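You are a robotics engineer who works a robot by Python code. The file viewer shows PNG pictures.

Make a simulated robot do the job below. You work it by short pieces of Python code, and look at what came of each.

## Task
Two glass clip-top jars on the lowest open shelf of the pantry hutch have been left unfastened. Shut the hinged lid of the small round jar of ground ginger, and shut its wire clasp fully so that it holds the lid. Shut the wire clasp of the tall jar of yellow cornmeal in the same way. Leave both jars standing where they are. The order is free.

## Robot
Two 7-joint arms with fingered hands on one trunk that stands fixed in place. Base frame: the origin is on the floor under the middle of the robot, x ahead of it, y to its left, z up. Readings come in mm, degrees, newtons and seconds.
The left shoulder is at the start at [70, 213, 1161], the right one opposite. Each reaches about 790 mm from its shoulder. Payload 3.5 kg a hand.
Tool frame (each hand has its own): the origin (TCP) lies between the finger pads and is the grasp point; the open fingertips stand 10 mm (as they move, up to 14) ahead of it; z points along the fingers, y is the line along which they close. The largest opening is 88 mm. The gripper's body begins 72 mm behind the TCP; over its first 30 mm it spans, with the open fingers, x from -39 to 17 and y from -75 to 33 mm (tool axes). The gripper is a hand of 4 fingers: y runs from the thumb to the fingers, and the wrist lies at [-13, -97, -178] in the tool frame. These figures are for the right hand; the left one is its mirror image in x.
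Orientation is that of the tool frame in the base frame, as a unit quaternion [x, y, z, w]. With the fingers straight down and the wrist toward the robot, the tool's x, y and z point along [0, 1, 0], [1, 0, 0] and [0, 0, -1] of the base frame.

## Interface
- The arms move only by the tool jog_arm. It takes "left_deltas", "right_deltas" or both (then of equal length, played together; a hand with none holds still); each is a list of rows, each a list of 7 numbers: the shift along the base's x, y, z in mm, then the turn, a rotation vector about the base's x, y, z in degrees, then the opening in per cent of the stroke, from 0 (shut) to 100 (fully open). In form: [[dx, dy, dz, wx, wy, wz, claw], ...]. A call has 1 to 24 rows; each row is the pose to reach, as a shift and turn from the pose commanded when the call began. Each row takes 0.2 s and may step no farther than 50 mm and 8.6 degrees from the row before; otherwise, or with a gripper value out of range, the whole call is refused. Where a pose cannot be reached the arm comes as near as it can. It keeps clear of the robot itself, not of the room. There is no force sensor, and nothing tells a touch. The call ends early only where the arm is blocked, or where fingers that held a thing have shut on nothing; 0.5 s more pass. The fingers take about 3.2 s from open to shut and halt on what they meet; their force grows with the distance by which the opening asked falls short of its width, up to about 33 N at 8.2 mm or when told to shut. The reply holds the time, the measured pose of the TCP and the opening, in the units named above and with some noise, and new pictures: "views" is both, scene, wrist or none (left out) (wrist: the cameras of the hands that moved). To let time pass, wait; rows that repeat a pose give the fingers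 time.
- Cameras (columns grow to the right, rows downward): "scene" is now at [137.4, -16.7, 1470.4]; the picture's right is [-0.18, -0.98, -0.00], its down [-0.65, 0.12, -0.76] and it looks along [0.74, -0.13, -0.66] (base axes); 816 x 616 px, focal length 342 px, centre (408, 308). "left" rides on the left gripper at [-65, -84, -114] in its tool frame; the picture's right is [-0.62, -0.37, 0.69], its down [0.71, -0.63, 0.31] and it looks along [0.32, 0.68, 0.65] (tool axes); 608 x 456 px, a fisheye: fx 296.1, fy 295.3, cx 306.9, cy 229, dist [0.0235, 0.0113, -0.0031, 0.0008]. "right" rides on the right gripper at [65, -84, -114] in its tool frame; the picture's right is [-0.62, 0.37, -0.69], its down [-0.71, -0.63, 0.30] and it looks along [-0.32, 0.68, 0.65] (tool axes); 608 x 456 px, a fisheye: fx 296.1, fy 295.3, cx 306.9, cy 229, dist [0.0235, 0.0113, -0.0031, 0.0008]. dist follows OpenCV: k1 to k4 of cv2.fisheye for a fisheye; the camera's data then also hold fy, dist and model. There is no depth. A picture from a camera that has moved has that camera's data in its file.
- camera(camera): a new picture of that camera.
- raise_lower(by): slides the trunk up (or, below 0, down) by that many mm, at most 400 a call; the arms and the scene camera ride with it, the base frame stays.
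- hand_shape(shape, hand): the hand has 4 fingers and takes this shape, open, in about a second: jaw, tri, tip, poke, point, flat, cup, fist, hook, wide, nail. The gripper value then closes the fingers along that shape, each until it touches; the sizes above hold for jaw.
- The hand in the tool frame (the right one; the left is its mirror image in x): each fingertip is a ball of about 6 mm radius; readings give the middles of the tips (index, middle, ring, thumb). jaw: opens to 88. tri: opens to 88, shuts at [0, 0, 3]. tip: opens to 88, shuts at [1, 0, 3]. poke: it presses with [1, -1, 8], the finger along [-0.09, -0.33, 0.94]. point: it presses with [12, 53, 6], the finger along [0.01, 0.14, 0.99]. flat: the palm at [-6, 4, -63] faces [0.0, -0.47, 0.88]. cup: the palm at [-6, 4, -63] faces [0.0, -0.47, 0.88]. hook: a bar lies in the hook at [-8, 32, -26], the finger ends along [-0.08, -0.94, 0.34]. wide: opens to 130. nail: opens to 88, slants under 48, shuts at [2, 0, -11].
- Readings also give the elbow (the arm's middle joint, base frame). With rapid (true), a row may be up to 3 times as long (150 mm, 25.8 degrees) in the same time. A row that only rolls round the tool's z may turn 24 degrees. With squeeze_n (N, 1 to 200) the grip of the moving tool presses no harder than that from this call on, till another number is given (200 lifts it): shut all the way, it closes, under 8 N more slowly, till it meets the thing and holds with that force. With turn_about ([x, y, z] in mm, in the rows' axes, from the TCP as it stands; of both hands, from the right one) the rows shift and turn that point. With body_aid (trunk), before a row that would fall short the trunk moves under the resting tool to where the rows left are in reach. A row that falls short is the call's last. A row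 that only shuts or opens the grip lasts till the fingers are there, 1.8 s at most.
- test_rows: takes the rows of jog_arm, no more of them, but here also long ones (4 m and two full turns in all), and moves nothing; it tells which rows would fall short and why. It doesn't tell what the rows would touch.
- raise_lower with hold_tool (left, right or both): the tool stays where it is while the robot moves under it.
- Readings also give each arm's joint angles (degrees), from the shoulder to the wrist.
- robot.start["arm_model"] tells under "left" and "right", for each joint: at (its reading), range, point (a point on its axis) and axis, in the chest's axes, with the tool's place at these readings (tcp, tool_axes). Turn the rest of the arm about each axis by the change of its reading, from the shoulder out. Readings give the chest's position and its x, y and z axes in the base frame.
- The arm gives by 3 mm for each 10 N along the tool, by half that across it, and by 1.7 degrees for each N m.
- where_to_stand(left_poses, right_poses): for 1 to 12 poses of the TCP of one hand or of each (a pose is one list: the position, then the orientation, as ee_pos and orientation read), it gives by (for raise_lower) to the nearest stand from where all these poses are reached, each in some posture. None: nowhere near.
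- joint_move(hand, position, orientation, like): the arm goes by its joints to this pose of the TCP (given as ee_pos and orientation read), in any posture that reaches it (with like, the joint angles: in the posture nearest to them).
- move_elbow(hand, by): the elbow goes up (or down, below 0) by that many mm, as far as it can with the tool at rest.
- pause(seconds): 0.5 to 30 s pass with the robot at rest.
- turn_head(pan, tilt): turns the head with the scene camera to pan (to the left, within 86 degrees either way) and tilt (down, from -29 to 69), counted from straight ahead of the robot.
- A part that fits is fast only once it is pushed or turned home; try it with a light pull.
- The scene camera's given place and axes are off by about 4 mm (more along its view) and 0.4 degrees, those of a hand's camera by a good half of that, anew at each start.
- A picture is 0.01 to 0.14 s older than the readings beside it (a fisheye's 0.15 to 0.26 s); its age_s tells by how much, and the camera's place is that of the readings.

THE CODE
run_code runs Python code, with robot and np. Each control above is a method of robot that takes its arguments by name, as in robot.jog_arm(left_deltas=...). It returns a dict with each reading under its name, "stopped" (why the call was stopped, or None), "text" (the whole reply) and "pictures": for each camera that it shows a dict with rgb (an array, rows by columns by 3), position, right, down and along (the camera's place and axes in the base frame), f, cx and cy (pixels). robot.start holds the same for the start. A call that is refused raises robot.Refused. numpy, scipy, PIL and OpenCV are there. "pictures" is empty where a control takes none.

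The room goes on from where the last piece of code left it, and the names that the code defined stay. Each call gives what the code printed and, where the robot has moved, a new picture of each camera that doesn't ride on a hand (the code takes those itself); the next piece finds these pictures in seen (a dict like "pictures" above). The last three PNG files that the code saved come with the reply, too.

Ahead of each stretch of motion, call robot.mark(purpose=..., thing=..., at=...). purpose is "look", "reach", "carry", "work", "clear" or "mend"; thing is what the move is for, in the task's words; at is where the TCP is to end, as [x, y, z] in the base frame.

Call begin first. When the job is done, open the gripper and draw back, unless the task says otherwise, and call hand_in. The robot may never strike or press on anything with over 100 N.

Request:
begin()

```text
The code runs in /workdir/runs/start0.
time_s: 0.0
left_ee_pos: [496.8, 40.6, 1164.1]
left_orientation: [0.707, 0.707, 0.001, -0.001]
left_width: 87.5
left_shape: jaw
left_fingertips: [[-5.3, 48.9, 2.8], [9.0, 50.4, 3.4], [22.9, 49.6, 0.1], [-0.1, -49.9, 0.0]]
left_joint angles: [159.4, 5.8, 47.3, 101.5, 46.3, -24.5, 3.0]
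left_elbow: [190.5, 220.6, 1432.2]
right_ee_pos: [362.6, -430.4, 1060.4]
right_orientation: [0.707, 0.707, 0.0, -0.001]
right_width: 87.8
right_shape: jaw
right_fingertips: [[4.7, 49.1, 1.6], [-8.8, 50.2, 3.5], [-23.5, 50.2, 0.4], [0.2, -50.4, 1.3]]
right_joint angles: [157.1, 3.5, -68.9, 126.7, -54.3, -11.4, -38.2]
right_elbow: [191.8, -258.5, 1426.9]
trunk travel left (down, up): [-725.0, 115.0]
chest position: [2.7, -0.2, 1161.2]
chest axes: [[1.0, 0.0, -0.0023], [0.0, 1.0, 0.001], [0.0023, -0.001, 1.0]]
head pan, tilt: [-10.3, 40.8]
at 0 s; pictures: scene
```

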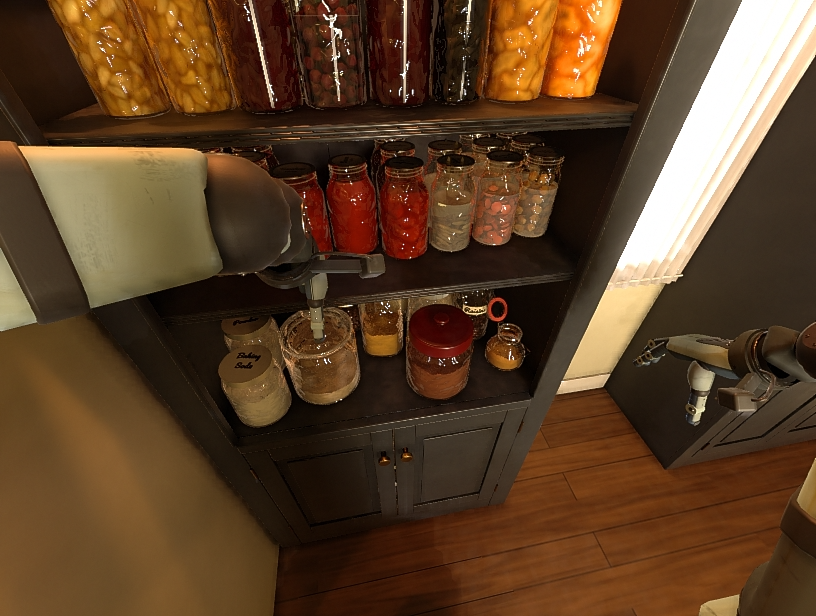

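```python
from PIL import Image
import cv2, json
print(robot.start.keys())
print(robot.start['arm_model'])
def save(p,name,crop=None,s=1):
    im=Image.fromarray(p['rgb'])
    if crop: im=im.crop(crop)
    if s!=1: im=im.resize((int(im.width*s),int(im.height*s)),Image.LANCZOS)
    im.save(name)
sc=robot.camera(camera='scene')['pictures']['scene']
print({k:v for k,v in sc.items() if k!='rgb'})
save(sc,'a.png',(300,250,580,440),4)
l=robot.camera(camera='left')['pictures']['left']; save(l,'l.png',s=1.5)
r=robot.camera(camera='right')['pictures']['right']; save(r,'r.png',s=1.5)
print({k:v for k,v in r.items() if k!='rgb'})
```

```text
dict_keys(['stopped', 'text', 'time_s', 'left_ee_pos', 'left_orientation', 'left_width', 'left_shape', 'left_fingertips', 'left_joint angles', 'left_elbow', 'right_ee_pos', 'right_orientation', 'right_width', 'right_shape', 'right_fingertips', 'right_joint angles', 'right_elbow', 'trunk travel left (down, up)', 'chest position', 'chest axes', 'head pan, tilt', 'pictures', 'arm_model'])
{'left': {'at': [159.42, 5.79, 47.35, 101.55, 46.31, -24.51, 3.0], 'range': [[-66.0, 170.0], [-23.0, 147.0], [-147.0, 147.0], [2.0, 144.0], [-84.0, 84.0], [-115.0, 115.0], [-172.0, 172.0]], 'point': [[67.3, 146.6, 0.2], [67.3, 214.1, 0.1], [98.1, 223.1, 82.6], [189.0, 223.0, 270.3], [330.7, 58.2, 218.3], [394.3, 56.6, 184.0], [427.6, 56.5, 140.2]], 'axis': [[0.0, -1.0, 0.001], [-0.937, 0.0004, 0.3493], [-0.3476, -0.1018, -0.9321], [0.6653, 0.6737, -0.3217], [0.4728, -0.0467, 0.8799], [-0.0417, -0.9987, -0.0307], [-0.6048, 0.0008, 0.7964]], 'slides': [False, False, False, False, False, False, False], 'tcp': [491.9, 43.8, 6.6], 'tool_axes': [[0.0, 1.0, -0.001], [1.0, 0.0, 0.0038], [0.0038, -0.001, -1.0]]}, 'right': {'at': [157.14, 3.5, -68.89, 126.74, -54.32, -11.38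, -38.17], 'range': [[-66.0, 170.0], [-23.0, 147.0], [-147.0, 147.0], [2.0, 144.0], [-84.0, 84.0], [-115.0, 115.0], [-172.0, 172.0]], 'point': [[67.3, -144.2, 0.5], [67.3, -211.7, 0.5], [101.4, -217.0, 82.0], [190.1, -256.4, 266.7], [208.3, -431.3, 128.8], [260.1, -440.2, 79.2], [293.4, -440.2, 35.4]], 'axis': [[0.0, -1.0, 0.001], [0.9224, -0.0004, -0.3864], [0.3856, -0.0601, 0.9207], [0.8689, 0.3591, -0.3405], [-0.4946, 0.6052, -0.6238], [-0.4922, -0.7865, -0.3729], [0.6047, -0.0008, -0.7964]], 'slides': [False, False, False, False, False, False, False], 'tcp': [357.7, -427.7, -98.3], 'tool_axes': [[-0.0001, 1.0, -0.001], [1.0, 0.0001, 0.0036], [0.0036, -0.001, -1.0]]}}
{'position': array([ 137.4,  -16.7, 1470.4]), 'right': array([-1.781e-01, -9.840e-01, -6.000e-04]), 'down': array([-0.6451,  0.1172, -0.7551]), 'along': array([ 0.7431, -0.1341, -0.6556]), 'f': 342.5, 'cx': 408.0, 'cy': 308.0, 'age_s': 0.028}
{'position': array([ 279.3, -364.4, 1175.2]), 'right': array([ 0.3692, -0.6189,  0.6932]), 'down': array([-0.6299, -0.7152, -0.3028]), 'along': array([ 0.6833, -0.3248, -0.6539]), 'f': 296.1, 'cx': 306.9, 'cy': 229.0, 'fy': 295.3, 'dist': array([ 0.0235,  0.0113, -0.0031,  0.0008]), 'model': 'fisheye', 'age_s': 0.202}
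at 0 s; pictures: a.png, l.png, r.png
```

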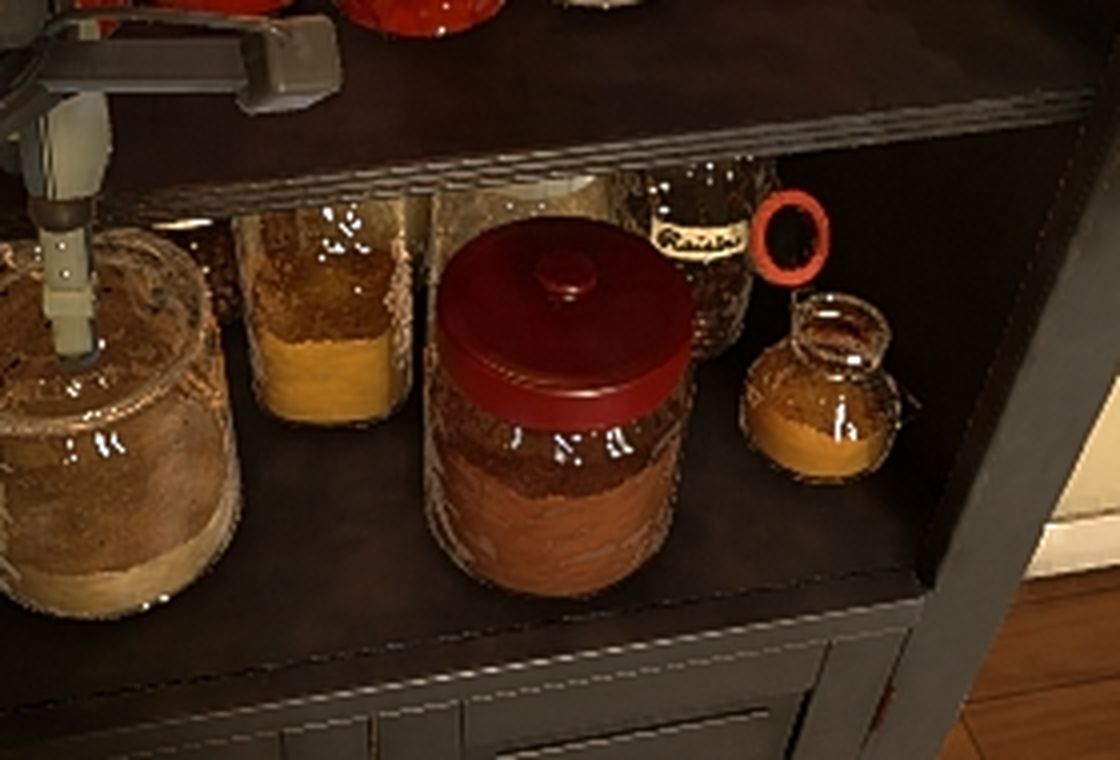

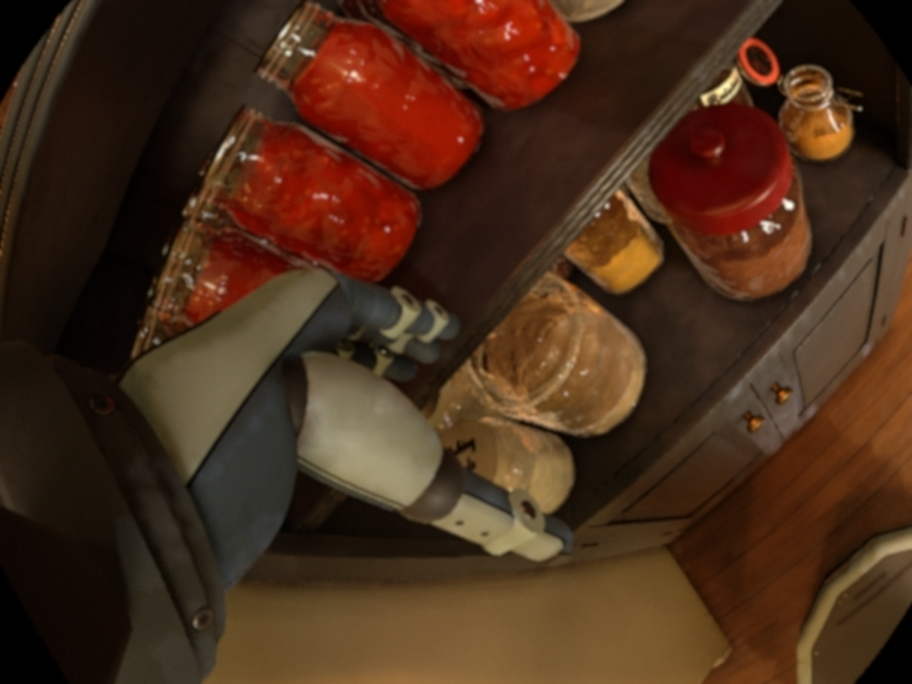

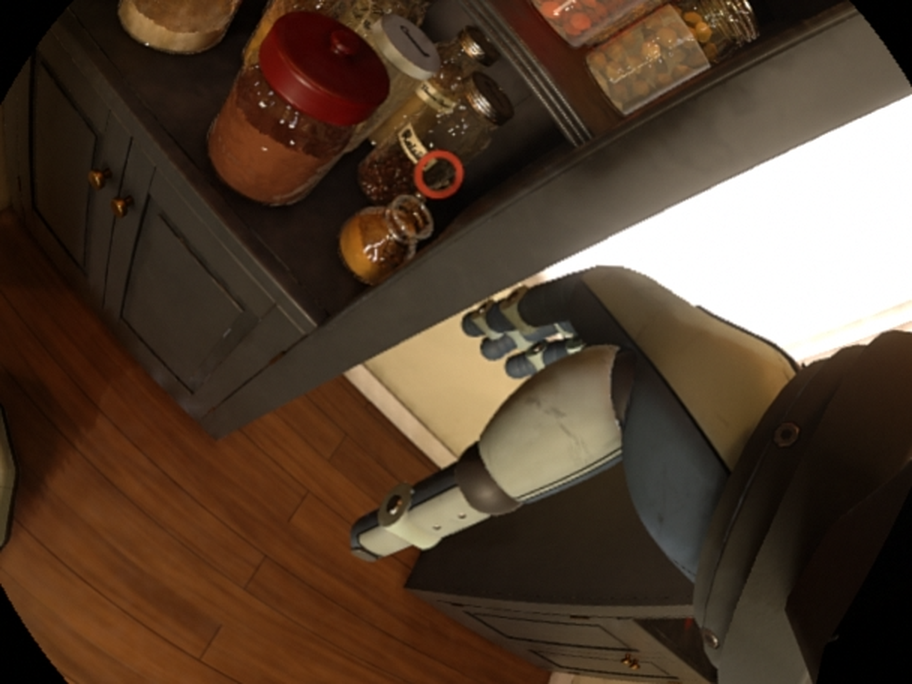

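```python
from scipy.spatial.transform import Rotation as Rot, Slerp
np.set_printoptions(precision=2,suppress=True,linewidth=160)
def ray(p,u,v):
    if p.get('model')=='fisheye':
        K=np.array([[p['f'],0,p['cx']],[0,p['fy'],p['cy']],[0,0,1.]])
        xd=(u-p['cx'])/p['f']; yd=(v-p['cy'])/p['fy']
        td=np.hypot(xd,yd); t=td; k=p['dist']
        for i in range(20):
            t=td/(1+k[0]*t**2+k[1]*t**4+k[2]*t**6+k[3]*t**8)
        d=np.array([xd/td*np.sin(t),yd/td*np.sin(t),np.cos(t)])
    else:
        d=np.array([(u-p['cx'])/p['f'],(v-p['cy'])/p['f'],1.])
    d=d[0]*np.array(p['right'])+d[1]*np.array(p['down'])+d[2]*np.array(p['along'])
    return np.array(p['position'],float),d/np.linalg.norm(d)
def proj(p,X):
    X=np.atleast_2d(np.array(X,float))-p['position']
    x=X@p['right'];y=X@p['down'];z=X@p['along']
    if p.get('model')=='fisheye':
        r=np.hypot(x,y)+1e-9; t=np.arctan2(r,z);k=p['dist']
        td=t*(1+k[0]*t**2+k[1]*t**4+k[2]*t**6+k[3]*t**8)
        return np.stack([p['cx']+p['f']*td*x/r,p['cy']+p['fy']*td*y/r],1)
    return np.stack([p['cx']+p['f']*x/z,p['cy']+p['f']*y/z],1)
def tri(*obs):
    A=np.zeros((3,3));b=np.zeros(3);rs=[]
    for p,u,v in obs:
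        o,d=ray(p,u,v);M=np.eye(3)-np.outer(d,d);A+=M;b+=M@o;rs.append((o,M))
    X=np.linalg.solve(A,b)
    return X,[round(float(np.linalg.norm(M@(X-o))),1) for o,M in rs]
def onplane(p,u,v,ax,val):
    o,d=ray(p,u,v);return o+d*(val-o[ax])/d[ax]
sc0,l0,r0=sc,l,r
print('knob',tri((sc,300+566/4,250+270/4),(l,707/1.5,143/1.5),(r,342/1.5,42/1.5)))
print('ring',tri((sc,300+791/4,250+237/4),(l,759/1.5,62/1.5),(r,439/1.5,174/1.5)))
print('mouth',tri((sc,300+842/4,250+322/4),(l,807/1.5,83/1.5),(r,413/1.5,216/1.5)))
print('doorknob R',tri((sc,407,456),(l,781/1.5,394/1.5),(r,121/1.5,206/1.5)))
print('doorknob L',tri((sc,385,460),(l,753/1.5,422/1.5),(r,97/1.5,179/1.5)))
print('shelf corner',tri((sc,300+922/4,250+590/4),(r,316/1.5,326/1.5)))
save(l,'l.png',(400,0,608,200),5)
save(r,'r.png',(130,0,410,230),4)
```

```text
knob (array([ 691.5 , -192.04,  938.43]), [3.2, 1.6, 3.1])
ring (array([ 766.71, -368.52,  872.77]), [3.1, 2.9, 1.0])
mouth (array([ 714.65, -388.86,  839.36]), [3.8, 2.9, 1.0])
doorknob R (array([563.48, -86.98, 574.02]), [3.7, 3.1, 1.1])
doorknob L (array([562.38, -27.38, 574.01]), [3.9, 3.6, 1.5])
shelf corner (array([ 576.09, -408.82,  734.47]), [1.7, 1.7])
at 0 s; pictures: l.png, r.png
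```

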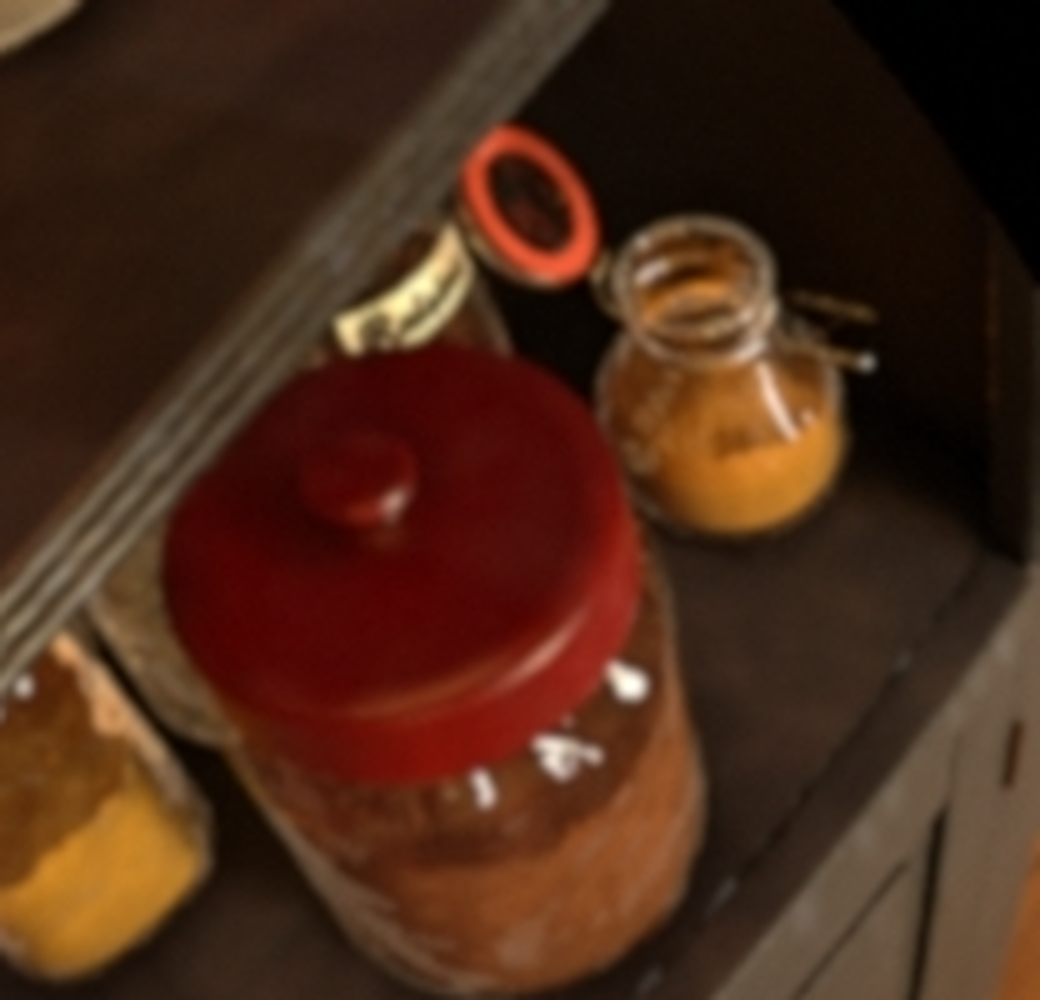

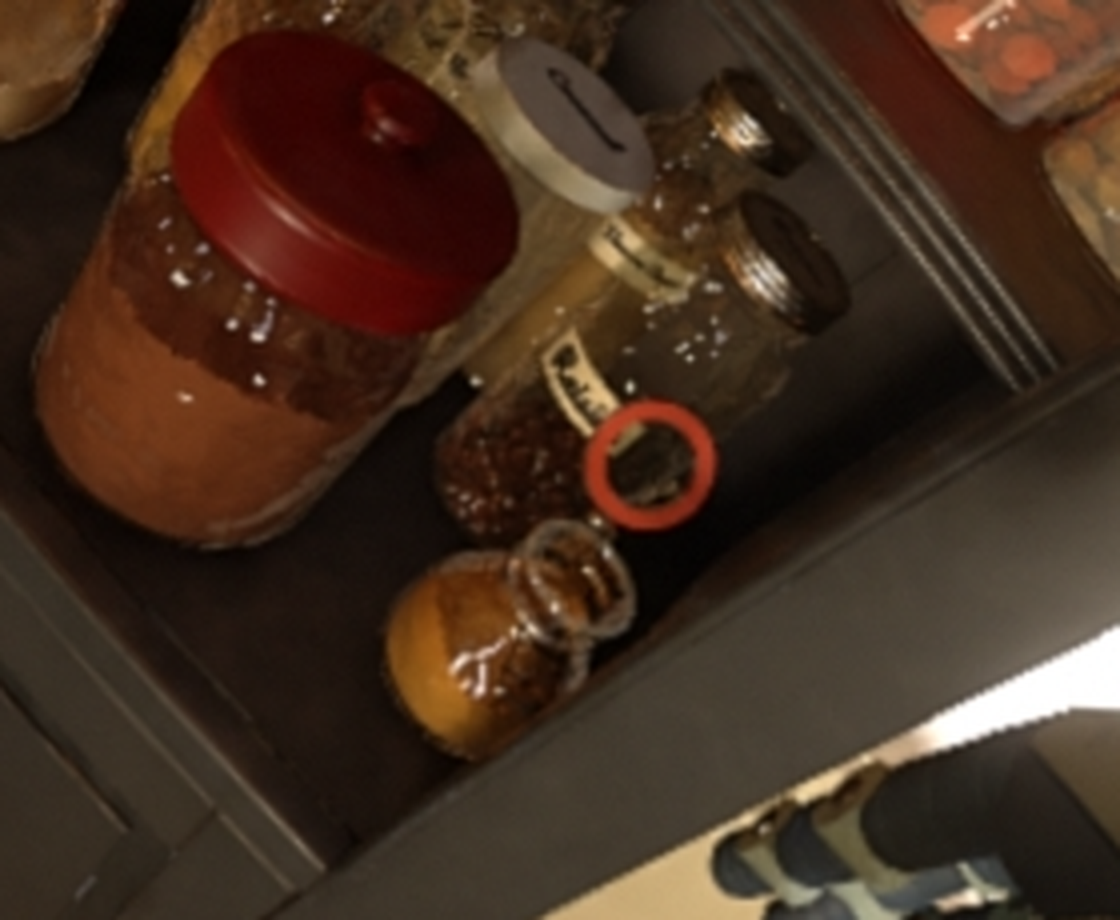

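```python
def line_y(obs):
    # edge parallel to y: find x,z
    A=[];b=[]
    for p,u,v in obs:
        o,d=ray(p,u,v); n=np.array([d[2],-d[0]]);n/=np.linalg.norm(n)
        A.append(n);b.append(n@o[[0,2]])
    s=np.linalg.lstsq(np.array(A),np.array(b),rcond=None)[0]
    return s,np.array(A)@s-b
print('2nd shelf top edge',line_y([(sc,300+1090/4,250+88/4),(sc,300+240/4,250+185/4),(l,400+540/5,0),(r,130+1058/4,370/4)]))
print('2nd shelf low edge',line_y([(sc,300+1085/4,250+118/4),(sc,300+240/4,250+215/4),(l,400+608/5,0),(l,400,690/5),(r,130+1018/4,392/4)]))
for n,u,v in [('corn front',330,425),('cornL',262,405),('cornR',405,400),('red front',555,597),('flour front',90,617),('ginger front',825,483),('shelf front',0,738),('shelf front',915,597),('raisin',720,358)]:
    print(n,onplane(sc,300+u/4,250+v/4,2,735))
print(onplane(sc,240,452,2,735))
save(sc,'a.png',(100,100,660,560),2)
```

```text
2nd shelf top edge (array([ 604.89, 1096.69]), array([ 1.69,  0.96, -2.19, -0.52]))
2nd shelf low edge (array([ 602.18, 1083.7 ]), array([-0.38, -0.21, -0.91,  1.41,  0.11]))
corn front [779.71 -59.48 735.  ]
cornL [807.04 -13.96 735.  ]
cornR [ 793.5  -115.32  735.  ]
red front [ 613.95 -180.82  735.  ]
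flour front [651.26 105.76 735.  ]
ginger front [ 668.79 -382.4   735.  ]
shelf front [578.97 156.05 735.  ]
shelf front [ 573.7  -402.67  735.  ]
raisin [ 792.84 -351.53  735.  ]
[560.17 284.06 735.  ]
at 0 s; pictures: a.png
```

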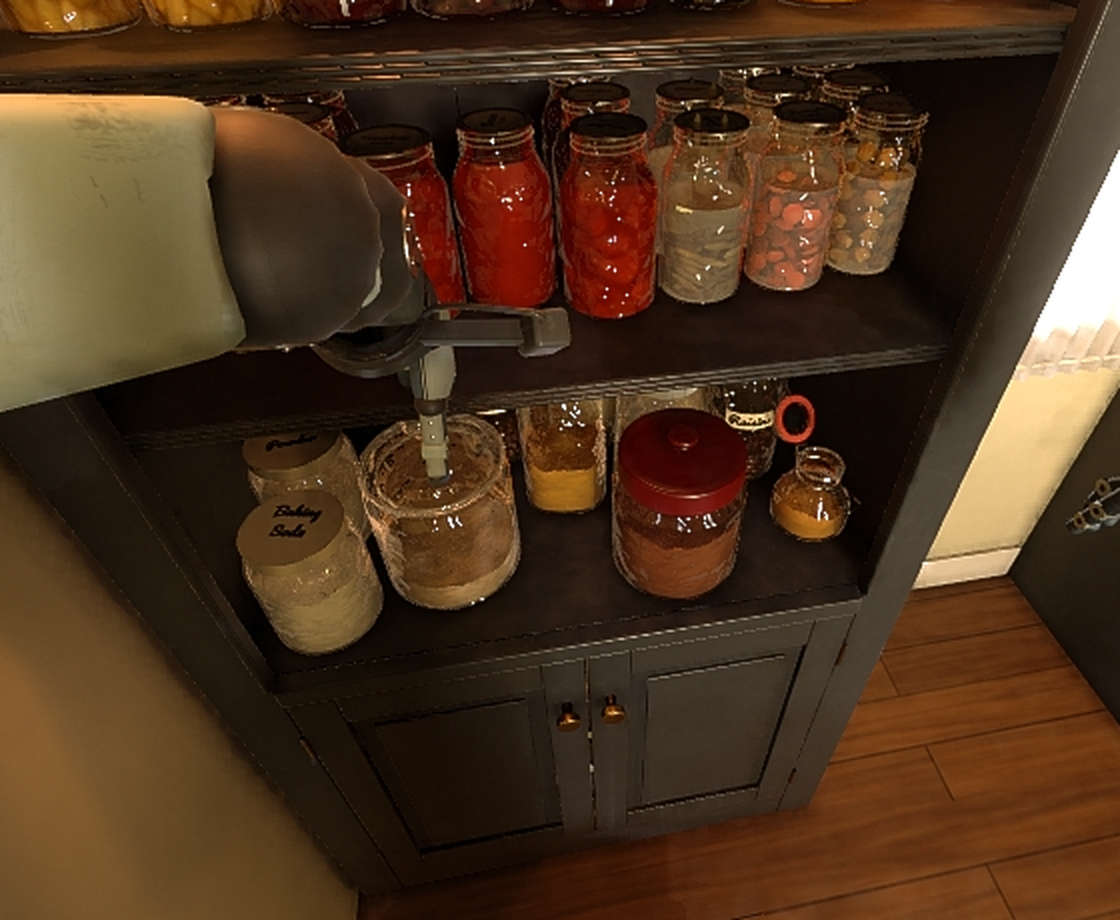

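```python
robot.mark(purpose='reach',thing='clip-top jars on the lowest open shelf',at=[497,41,884])
st=robot.raise_lower(by=-280)
print(st['text'])
st=robot.turn_head(pan=-16,tilt=24)
sc1=st['pictures']['scene']
print({k:v for k,v in sc1.items() if k!='rgb'})
print(proj(sc1,[[830,-60,950],[715,-389,839]]))
save(sc1,'a.png',(260,230,560,450),4)
```

```text
time_s: 3.8
left_ee_pos: [497.1, 40.9, 886.4]
left_orientation: [0.707, 0.707, 0.001, -0.001]
left_width: 87.5
left_shape: jaw
left_fingertips: [[-5.3, 48.9, 2.8], [9.0, 50.4, 3.4], [22.9, 49.6, 0.1], [-0.1, -49.9, 0.0]]
left_joint angles: [159.4, 5.8, 47.3, 101.2, 46.4, -24.7, 2.7]
left_elbow: [193.4, 215.9, 1149.1]
right_ee_pos: [363.6, -429.7, 781.2]
right_orientation: [0.707, 0.707, 0.0, -0.001]
right_width: 87.7
right_shape: jaw
right_fingertips: [[4.7, 49.1, 1.6], [-8.8, 50.2, 3.5], [-23.5, 50.2, 0.4], [0.2, -50.4, 1.3]]
right_joint angles: [157.3, 3.4, -68.9, 126.5, -54.3, -11.7, -37.9]
right_elbow: [192.2, -259.2, 1145.8]
trunk travel left (down, up): [-445.0, 395.0]
chest position: [1.7, -1.0, 880.2]
chest axes: [[1.0, 0.0, -0.0023], [0.0, 1.0, 0.001], [0.0023, -0.001, 1.0]]
head pan, tilt: [-10.3, 40.8]
{'position': array([ 142.7,  -27. , 1216.3]), 'right': array([-0.28, -0.96, -0.  ]), 'down': array([-0.39,  0.11, -0.91]), 'along': array([ 0.88, -0.25, -0.41]), 'f': 342.5, 'cx': 408.0, 'cy': 308.0, 'age_s': 0.027}
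[[333.15 292.95]
 [495.36 343.59]]
at 5 s; pictures: scene, a.png
```

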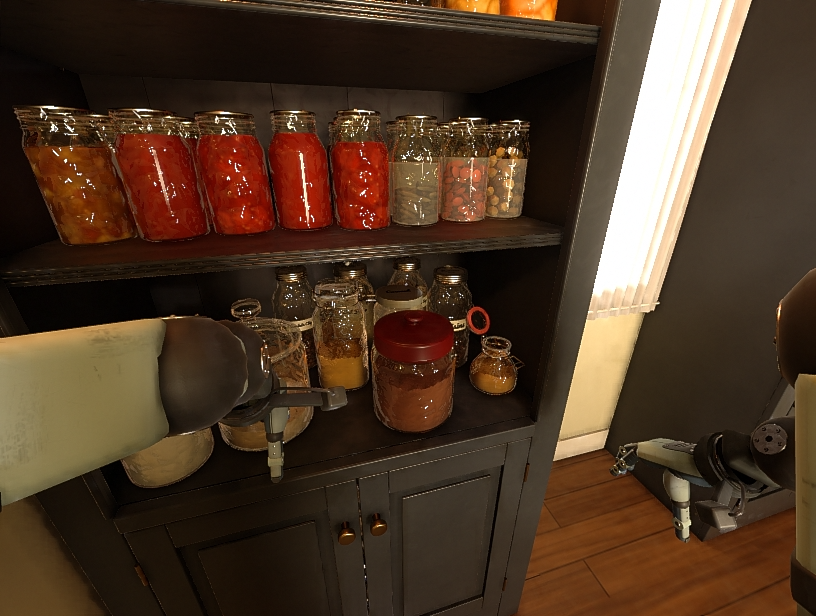

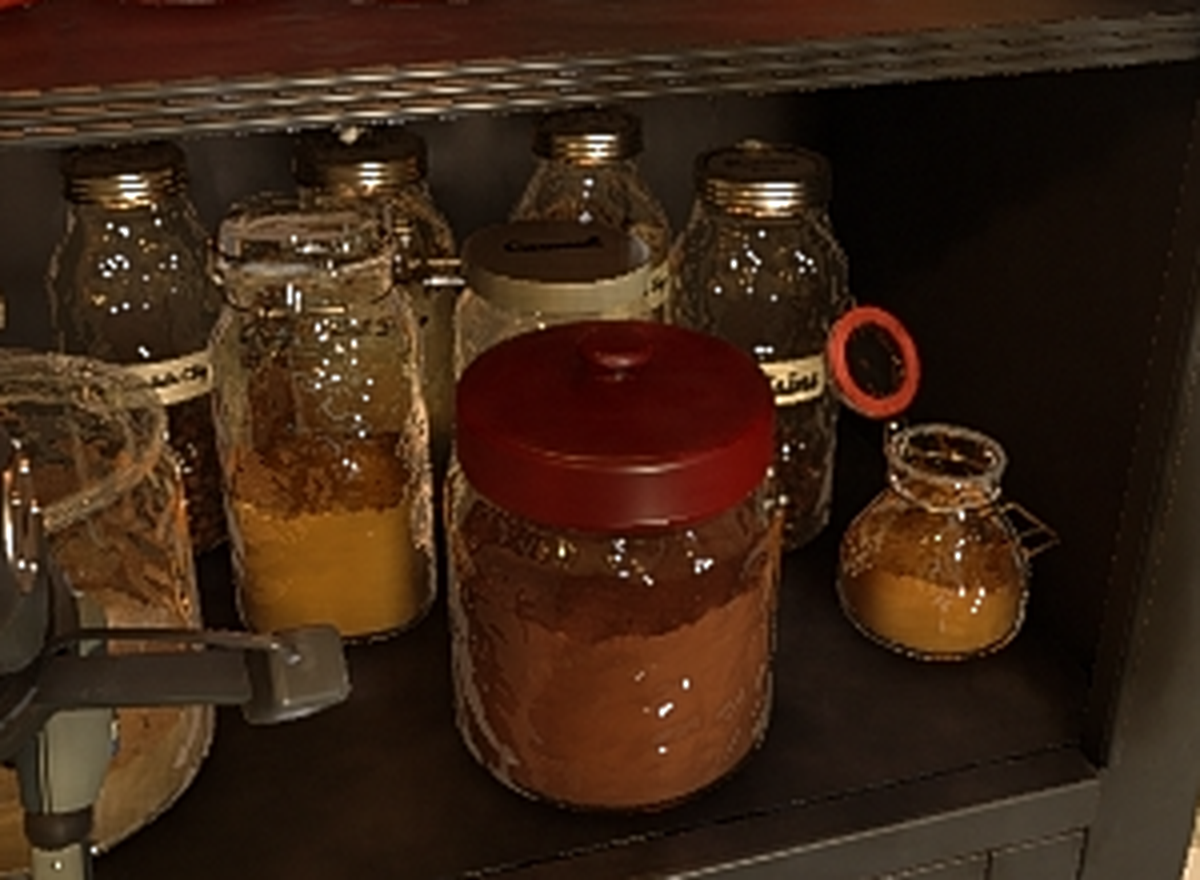

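```python
def shot(cam,n=5):
    ps=[robot.camera(camera=cam)['pictures'][cam] for i in range(n)]
    p=dict(ps[-1]); p['rgb']=np.mean([q['rgb'].astype(float) for q in ps],0).round().astype(np.uint8)
    for k in ['position','right','down','along']:
        p[k]=np.mean([q[k] for q in ps],0)
    return p
def zoom(p,name,box,s,g=0.7,pts=None,grid=0):
    a=p['rgb'].astype(float)/255
    a=(a**g*255).astype(np.uint8)
    im=Image.fromarray(a).crop(box); im=im.resize((int(im.width*s),int(im.height*s)),Image.BICUBIC)
    a=np.array(im)
    if pts is not None:
        for u,v in proj(p,pts):
            cv2.circle(a,(int((u-box[0])*s),int((v-box[1])*s)),2,(0,255,0),-1)
    Image.fromarray(a).save(name)
def view(p,target,name,half=80,N=900,g=0.7,pts=None,lines=None):
    # upright virtual pinhole view on target
    o=np.array(p['position'],float); a=np.array(target,float)-o; D=np.linalg.norm(a); a/=D
    rt=np.cross(a,[0,0,1.]); rt/=np.linalg.norm(rt); dn=np.cross(a,rt)
    f=N/2*D/half
    uu,vv=np.meshgrid(np.arange(N)+.5,np.arange(N)+.5)
    X=o+100*(a+((uu-N/2)/f)[...,None]*rt+((vv-N/2)/f)[...,None]*dn)
    m=proj(p,X.reshape(-1,3)).reshape(N,N,2).astype(np.float32)-0.5
    im=cv2.remap(((p['rgb']/255.)**g*255).astype(np.uint8),m[...,0],m[...,1],cv2.INTER_CUBIC)
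    q=dict(position=o,right=rt,down=dn,along=a,f=f,cx=N/2,cy=N/2,rgb=im.copy())
    if pts is not None:
        for u,v in proj(q,pts): cv2.circle(im,(int(u),int(v)),3,(0,255,0),-1)
    if lines is not None:
        for L in lines:
            cv2.polylines(im,[proj(q,L).astype(np.int32)],False,(0,255,255),1,cv2.LINE_AA)
    if name: Image.fromarray(im).save(name)
    return q
sc1=shot('scene',8); l1=shot('left'); r1=shot('right')
v1c=view(sc1,[830,-90,930],'a.png',100)
v1g=view(sc1,[720,-390,820],'b.png',100)
Image.fromarray(np.hstack([l1['rgb'],r1['rgb']])).save('c.png')
```

```text
at 5 s; pictures: a.png, b.png, c.png
```

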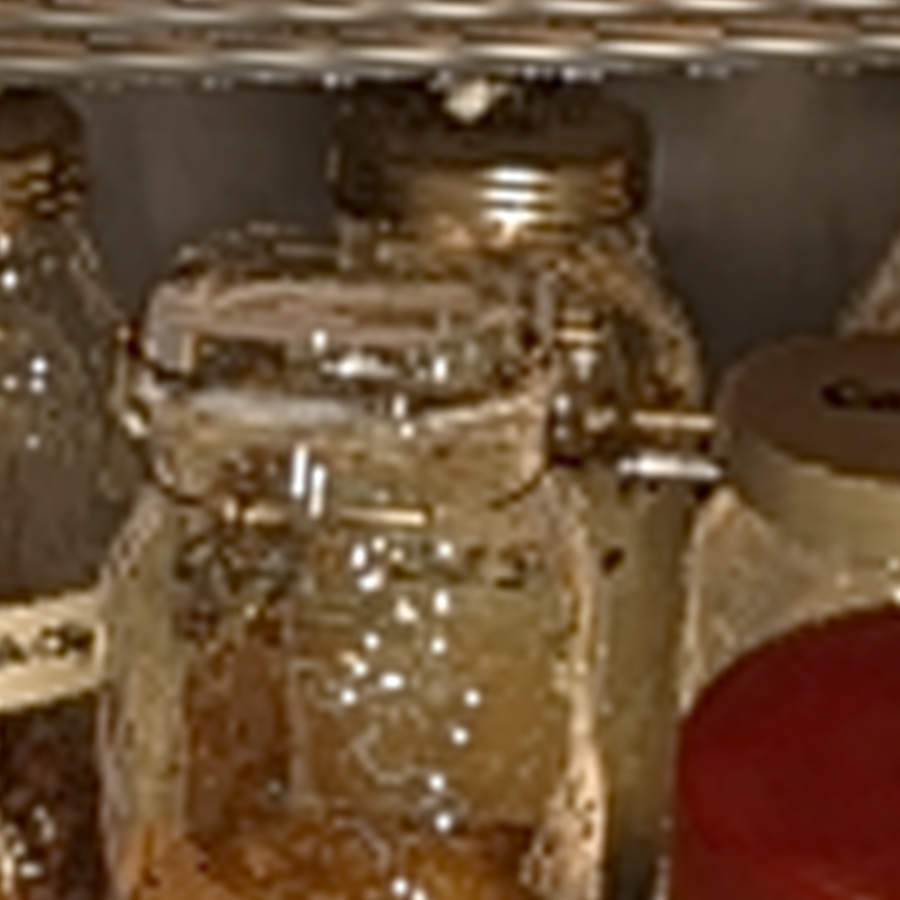

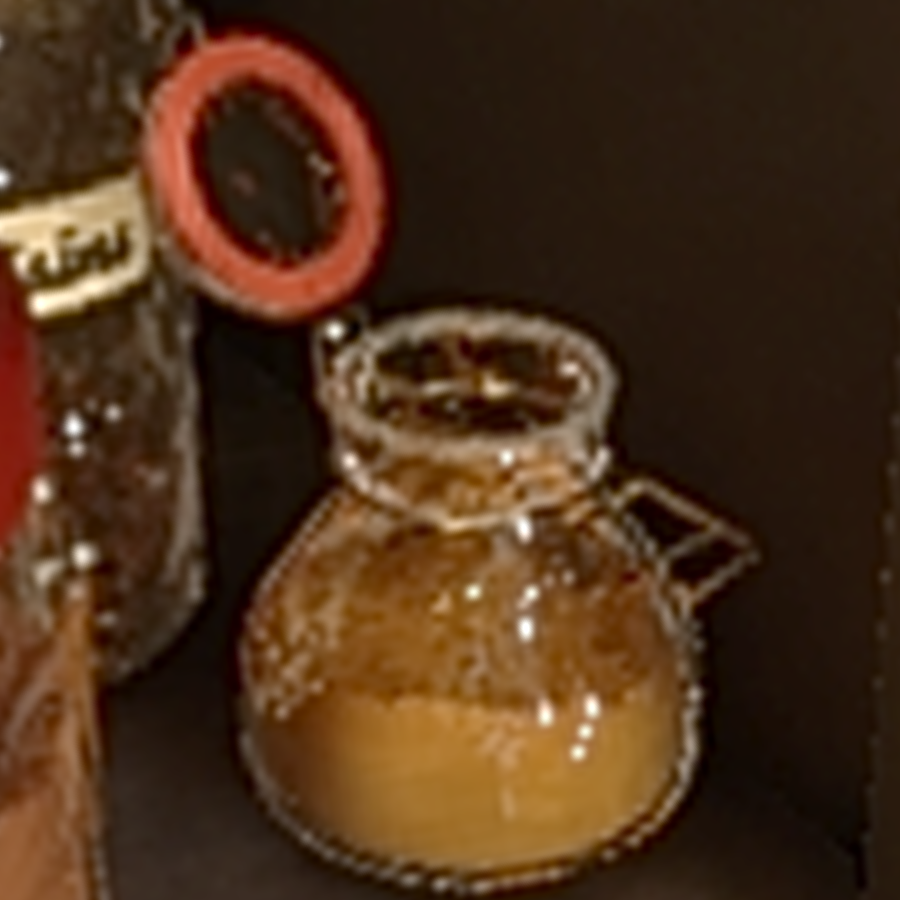

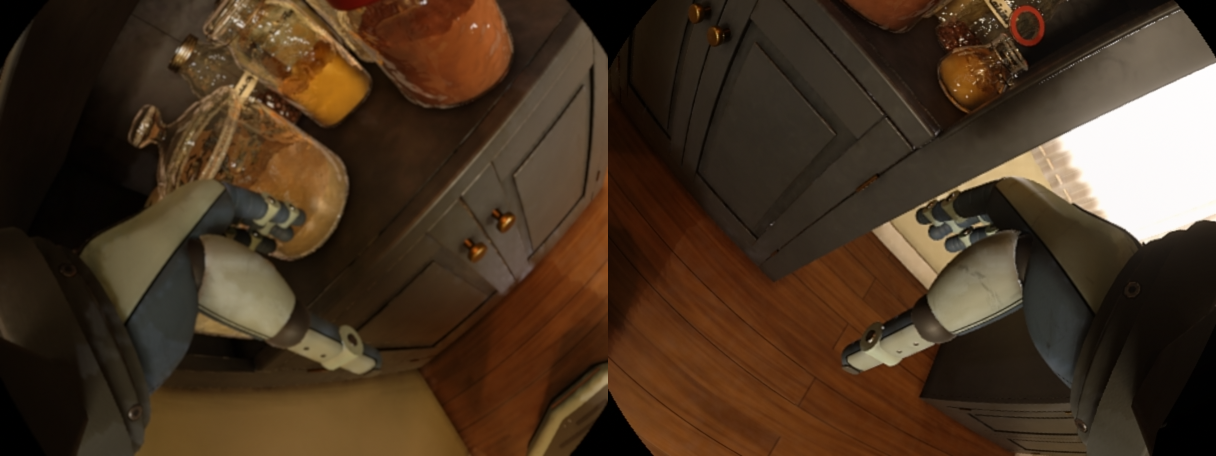

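```python
G=[720,-390,820]
v0g=view(sc0,G,'a.png',100); vl0g=view(l0,G,'b.png',100); 
vr0g=view(r0,G,None,100,N=700); vr1g=view(r1,G,None,100,N=700)
Image.fromarray(np.hstack([vr0g['rgb'],vr1g['rgb']])).save('c.png')
```

```text
at 5 s; pictures: a.png, b.png, c.png
```

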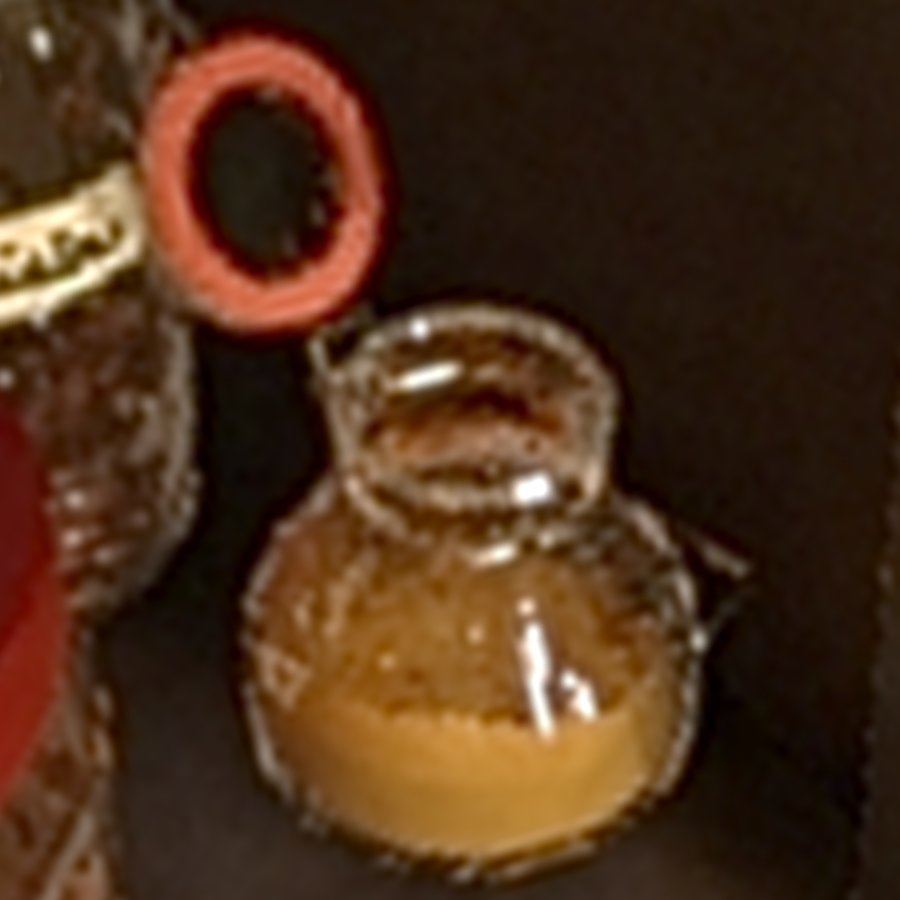

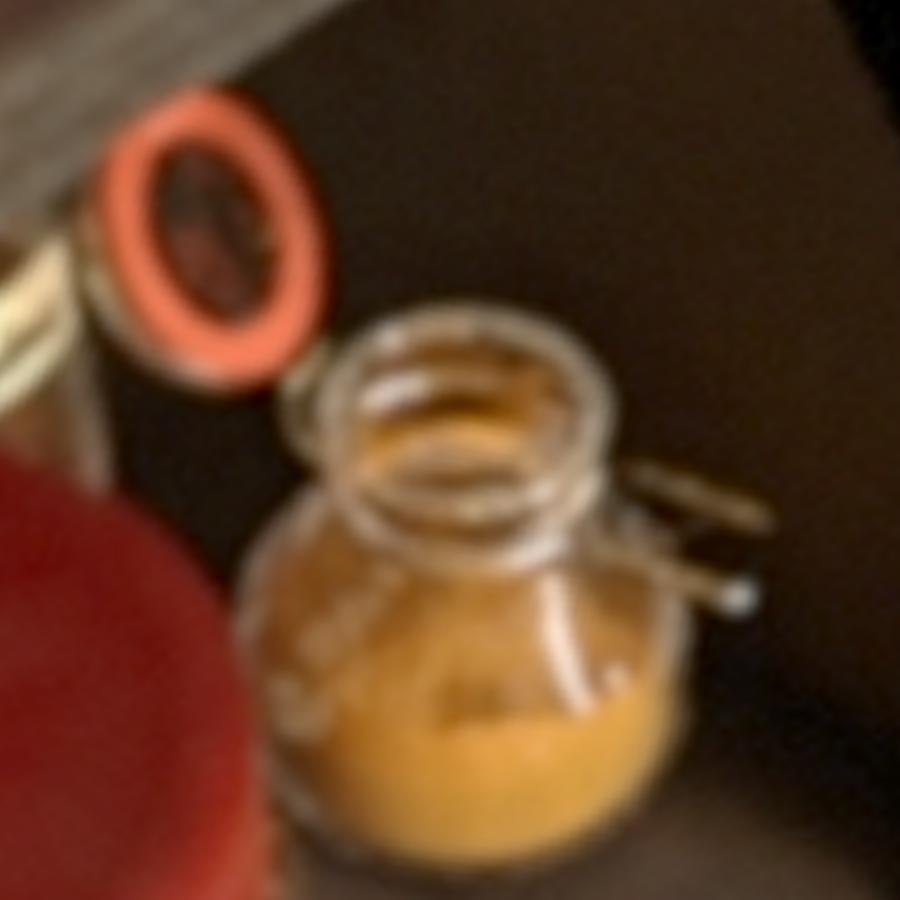

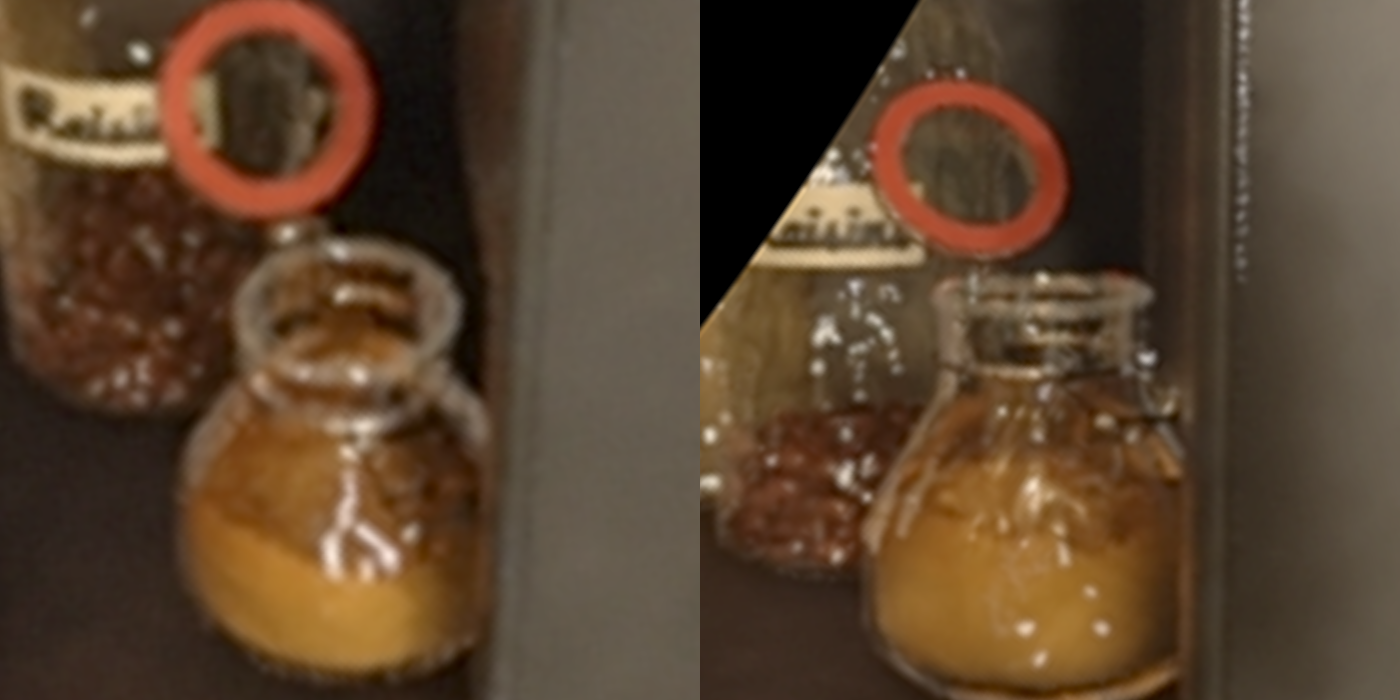

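```python
print('ring',tri((v1g,268,178),(v0g,263,183),(vl0g,214,240),(vr0g,267,106),(vr1g,270,168)))
print('mouth',tri((v1g,476,385),(v0g,478,408),(vl0g,468,412),(vr0g,348,310),(vr1g,342,288)))
print('loop far corner',tri((v1g,757,553),(v0g,752,572),(vl0g,775,523)))
print('loop near corner',tri((v1g,685,607),(v0g,697,640),(vl0g,740,597)))
print('loop far root',tri((v1g,640,480),(vl0g,630,470)))
print('hinge',tri((v1g,340,325),(v0g,340,330),(vl0g,300,370),(vr0g,295,230),(vr1g,285,262)))
print('catch',tri((v1g,185,15),(v0g,170,15),(vr1g,240,62)))
# fit ring
from scipy.optimize import least_squares
def ringpts(v):
    a=v['rgb'].astype(int); m=((a[...,0]>140)&(a[...,0]-a[...,1]>75)&(a[...,1]-a[...,2]<35)).astype(np.uint8)
    cs,_=cv2.findContours(m,cv2.RETR_EXTERNAL,cv2.CHAIN_APPROX_NONE); c=max(cs,key=cv2.contourArea)[:,0][::10]
    return c[c[:,1]>2]
def circ(c,n,R,k=60):
    n=np.array(n,float);n/=np.linalg.norm(n);a=np.cross(n,[0.01,1,0.02]);a/=np.linalg.norm(a);b=np.cross(n,a)
    t=np.linspace(0,2*np.pi,k);return np.array(c)+R*(np.cos(t)[:,None]*a+np.sin(t)[:,None]*b)
def fitring(vs,x0):
    rs=[[ray(v,*q) for q in ringpts(v)] for v in vs]
    def res(x):
        n=np.array([np.cos(x[4])*np.cos(x[3]),np.cos(x[4])*np.sin(x[3]),np.sin(x[4])]);out=[]
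        for i,R in enumerate(rs):
            c=x[:3]+x[6+3*i:9+3*i]
            for o,d in R:
                P=o+d*((c-o)@n)/(d@n);out.append(np.linalg.norm(P-c)-x[5])
        return np.r_[out,x[6:]*0.5]
    s=least_squares(res,np.r_[x0,np.zeros(3*len(vs))],loss='soft_l1');return s.x
x=fitring([v1g,v0g,vl0g,vr0g,vr1g],[766,-368,872,np.radians(200),0.6,30]);print(x[:3],np.degrees(x[3:5]),x[5],x[6:])
print('wall',onplane(sc1,260+1085/4,230+745/4,2,735),onplane(sc1,260+1105/4,230+768/4,2,735),onplane(sc1,260+1030/4,230+625/4,2,735))
print('wall up',onplane(sc1,562,228,2,1097),onplane(sc1,530,217,2,1097))
```

```text
ring (array([ 767.2 , -369.55,  871.29]), [2.5, 2.3, 2.4, 1.6, 2.5])
mouth (array([ 711.16, -388.91,  839.82]), [2.1, 2.3, 2.7, 1.2, 1.8])
loop far corner (array([ 656.13, -426.62,  813.48]), [1.3, 1.6, 2.7])
loop near corner (array([ 650.18, -405.79,  809.95]), [1.3, 2.4, 2.3])
loop far root (array([ 686.91, -415.68,  818.47]), [3.0, 3.0])
hinge (array([ 745.76, -374.56,  843.01]), [2.6, 2.7, 3.8, 1.5, 2.6])
catch (array([ 790.27, -362.28,  904.37]), [2.4, 2.4, 4.3])
[ 755.1  -366.94  880.7 ] [199.21  36.5 ] 29.462031318883472 [ -9.73   6.73   5.05  -4.13   3.31   7.12  15.08  -6.29 -11.14  -0.2   -1.41   0.15  12.73  -0.6  -10.07]
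wall [ 592.97 -413.78  735.  ] [ 576.14 -413.66  735.  ] [ 686.62 -441.44  735.  ]
wall up [ 654.42 -456.72 1097.  ] [ 771.21 -470.56 1097.  ]
at 5 s; pictures: none, as the robot has not moved
```

```python
AM=robot.start['arm_model']
def fk(side,q,st):
    m=AM[side]; R=np.eye(3); t=np.zeros(3); P=[]
    for i in range(7):
        p=np.array(m['point'][i]); a=np.array(m['axis'][i]); a/=np.linalg.norm(a)
        P.append(R@p+t)
        Ri=Rot.from_rotvec(a*np.radians(q[i]-m['at'][i])).as_matrix()
        t=R@(p-Ri@p)+t; R=R@Ri
    P.append(R@np.array(m['tcp'])+t)
    C=np.array(st['chest axes']).T; c=np.array(st['chest position'])
    return np.array(P)@C.T+c, C@R@np.array(m['tool_axes']).T
def ik(side,pos,R,q0,st,w=0.02):
    rg=np.array(AM[side]['range']); q0=np.clip(q0,rg[:,0]+1,rg[:,1]-1)
    def res(q):
        P,Rt=fk(side,q,st)
        return np.r_[P[-1]-pos,200*Rot.from_matrix(Rt@R.as_matrix().T).as_rotvec(),w*(q-q0)]
    s=least_squares(res,q0,bounds=(rg[:,0],rg[:,1]));return s.x,np.linalg.norm(s.fun[:6])
R0=Rot.from_quat([0.70711,0.70711,0,0])
def ori(yaw,pitch,roll=0):
    # hand axis (0,.605,.796 tool) has heading yaw, points pitch deg below level; roll about it (0: palm down)
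    base=Rot.from_euler('y',-52.8,degrees=True)*R0
    return Rot.from_euler('ZYX',[yaw,pitch,roll],degrees=True)*base
P,Rt=fk('right',st['right_joint angles'],st);print(P,st['right_ee_pos'])
for pos,R in [([560,-340,900],ori(-15,15)),([800,-355,885],ori(-10,20)),([660,-415,812],ori(-30,15)),([830,-150,935],ori(10,10)),([830,-150,935],ori(0,20))]:
    for q0 in [st['right_joint angles'],[30,10,0,90,0,0,0],[60,40,60,70,0,0,0],[60,40,-60,70,0,0,0]]:
        q,e=ik('right',np.array(pos),R,np.array(q0,float),st);P,_=fk('right',q,st)
        print(pos,q,round(e,1),'elb',P[3],'wr',P[5])
```

```text
[[  69.   -145.2   880.8 ]
 [  69.   -212.7   880.73]
 [ 103.2  -218.08  962.19]
 [ 192.13 -257.67 1146.74]
 [ 210.59 -432.92 1009.32]
 [ 262.4  -441.91  959.74]
 [ 295.57 -441.87  915.84]
 [ 359.46 -429.25  781.96]] [362.1, -429.5, 781.8]
[560, -340, 900] [154.79 -21.62 -42.44 121.16 -30.07  30.97  12.29] 0.0 elb [ 208.28 -122.08 1126.36] wr [ 377.44 -304.24  981.15]
[560, -340, 900] [163.14  -9.81 -28.54 121.61 -16.19  29.22   5.4 ] 0.0 elb [ 178.38 -176.02 1153.92] wr [ 377.45 -304.21  981.13]
[560, -340, 900] [126.38  67.38  82.2  118.38  68.93  41.82 -36.05] 0.0 elb [ 184.01 -474.07  960.7 ] wr [ 377.44 -304.21  981.09]
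[560, -340, 900] [153.51 -22.94 -44.36 121.08 -31.77  31.26  13.15] 0.0 elb [ 212.28 -116.26 1121.79] wr [ 377.45 -304.22  981.14]
[800, -355, 885] [117.92   7.17 -23.44  36.2  -12.91 -10.15  16.34] 0.0 elb [ 338.88 -260.89  993.72] wr [ 622.63 -336.6   981.98]
[800, -355, 885] [119.49  11.98  -3.9   37.47  -1.38 -11.63  -2.83] 0.0 elb [ 334.13 -275.84  997.52] wr [ 622.66 -336.6   981.98]
[800, -355, 885] [116.92  19.8   29.52  35.07  17.35  -8.86 -34.43] 0.0 elb [ 332.27 -299.17  986.24] wr [ 622.65 -336.6   981.95]
[800, -355, 885] [117.09   6.01 -28.91  35.43 -15.94  -9.35  21.72] 0.0 elb [ 340.51 -257.48  991.17] wr [ 622.67 -336.6   982.  ]
[660, -415, 812] [132.7   -8.32 -29.33  94.84   6.35  26.02  32.21] 0.0 elb [ 302.22 -183.99 1061.6 ] wr [ 492.93 -333.2   893.18]
[660, -415, 812] [137.09   1.43 -17.41  94.58  14.    27.33  21.45] 0.0 elb [ 289.96 -228.66 1077.85] wr [ 492.94 -333.18  893.14]
[660, -415, 812] [122.39  53.25  54.45  91.95  42.06  47.91 -37.93] 0.0 elb [ 243.03 -435.05  971.32] wr [ 492.93 -333.17  893.09]
[660, -415, 812] [  68.3   -23.   -130.63   92.59  -37.12   40.06  101.63] 0.0 elb [ 336.32 -117.63  794.73] wr [ 492.99 -333.16  893.2 ]
[830, -150, 935] [113.54  -2.27 -11.26  23.59 -14.18  -8.01  11.15] 0.1 elb [ 350.86 -206.59  972.58] wr [ 643.04 -195.8   999.59]
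[830, -150, 935] [114.39   0.3    4.57  25.69  -7.55  -9.58  -4.48] 0.0 elb [ 349.67 -211.87  976.34] wr [ 643.13 -195.82  999.62]
[830, -150, 935] [112.91   5.    33.41  26.09   5.57  -9.82 -32.9 ] 0.0 elb [ 350.45 -222.45  973.53] wr [ 643.12 -195.82  999.59]
[830, -150, 935] [112.06  -3.62 -22.77  20.79 -18.37  -6.57  22.54] 0.0 elb [ 352.61 -205.2   966.92] wr [ 643.13 -195.81  999.64]
[830, -150, 935] [109.77  -5.44  -6.9   11.38  -0.11 -27.25   8.96] 10.6 elb [ 355.46 -188.14  953.22] wr [ 640.94 -163.72 1024.62]
[830, -150, 935] [109.73  -5.43  -6.58  11.28   0.11 -27.3    8.6 ] 10.6 elb [ 355.51 -188.04  952.97] wr [ 640.94 -163.73 1024.61]
[830, -150, 935] [ 100.72   -0.28  147.     10.49   17.81   34.04 -139.93] 13.2 elb [ 354.31 -195.5   959.6 ] wr [ 638.32 -162.23 1021.98]
[830, -150, 935] [109.72  -5.43  -6.89  11.27  -0.1  -27.3    8.94] 10.6 elb [ 355.53 -188.16  952.96] wr [ 640.94 -163.72 1024.61]
at 5 s; pictures: none, as the robot has not moved
```

```python
def overlay(p,name,box,s,lines=(),pts=None,g=0.7):
    a=((p['rgb']/255.)**g*255).astype(np.uint8)
    im=Image.fromarray(a).crop(box); a=np.array(im.resize((int(im.width*s),int(im.height*s)),Image.BICUBIC))
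    for L in lines:
        cv2.polylines(a,[((proj(p,L)-box[:2])*s).astype(np.int32)],False,(0,255,255),1,cv2.LINE_AA)
    if pts is not None:
        for u,v in (proj(p,pts)-box[:2])*s: cv2.circle(a,(int(u),int(v)),3,(0,255,0),-1)
    if name: Image.fromarray(a).save(name)
    return a
Z=[0,0,1]
Ls=[circ([690,-192,918],Z,76),circ([690,-192,887],Z,76),circ([690,-192,745],Z,82),
    circ([828,-66,945],Z,44),circ([828,-66,745],Z,55),circ([711,-389,840],Z,32),circ([711,-389,765],Z,51),
    circ([845,-340,745],Z,55),circ([845,-340,975],Z,38),circ([835,-205,935],Z,52),circ([745,90,750],Z,97),circ([745,90,905],Z,90),
    np.array([[576,-412,735],[576,-412,1400]]),np.array([[595,-412,735],[595,-412,1400]]),np.array([[603,-450,1083],[603,300,1083]])]
Pl,_=fk('left',st['left_joint angles'],st);Pr,_=fk('right',st['right_joint angles'],st)
overlay(sc1,'a.png',(130,220,580,500),3,Ls,np.vstack([Pl[4:],l1['position']]))
overlay(sc0,'b.png',(180,140,600,440),3,Ls,np.vstack([Pl[4:]+[0,0,280],l0['position']]))
overlay(sc1,'c.png',(590,370,816,570),5,[],np.vstack([Pr[4:],r1['position']]))
```

```text
at 5 s; pictures: a.png, b.png, c.png
```

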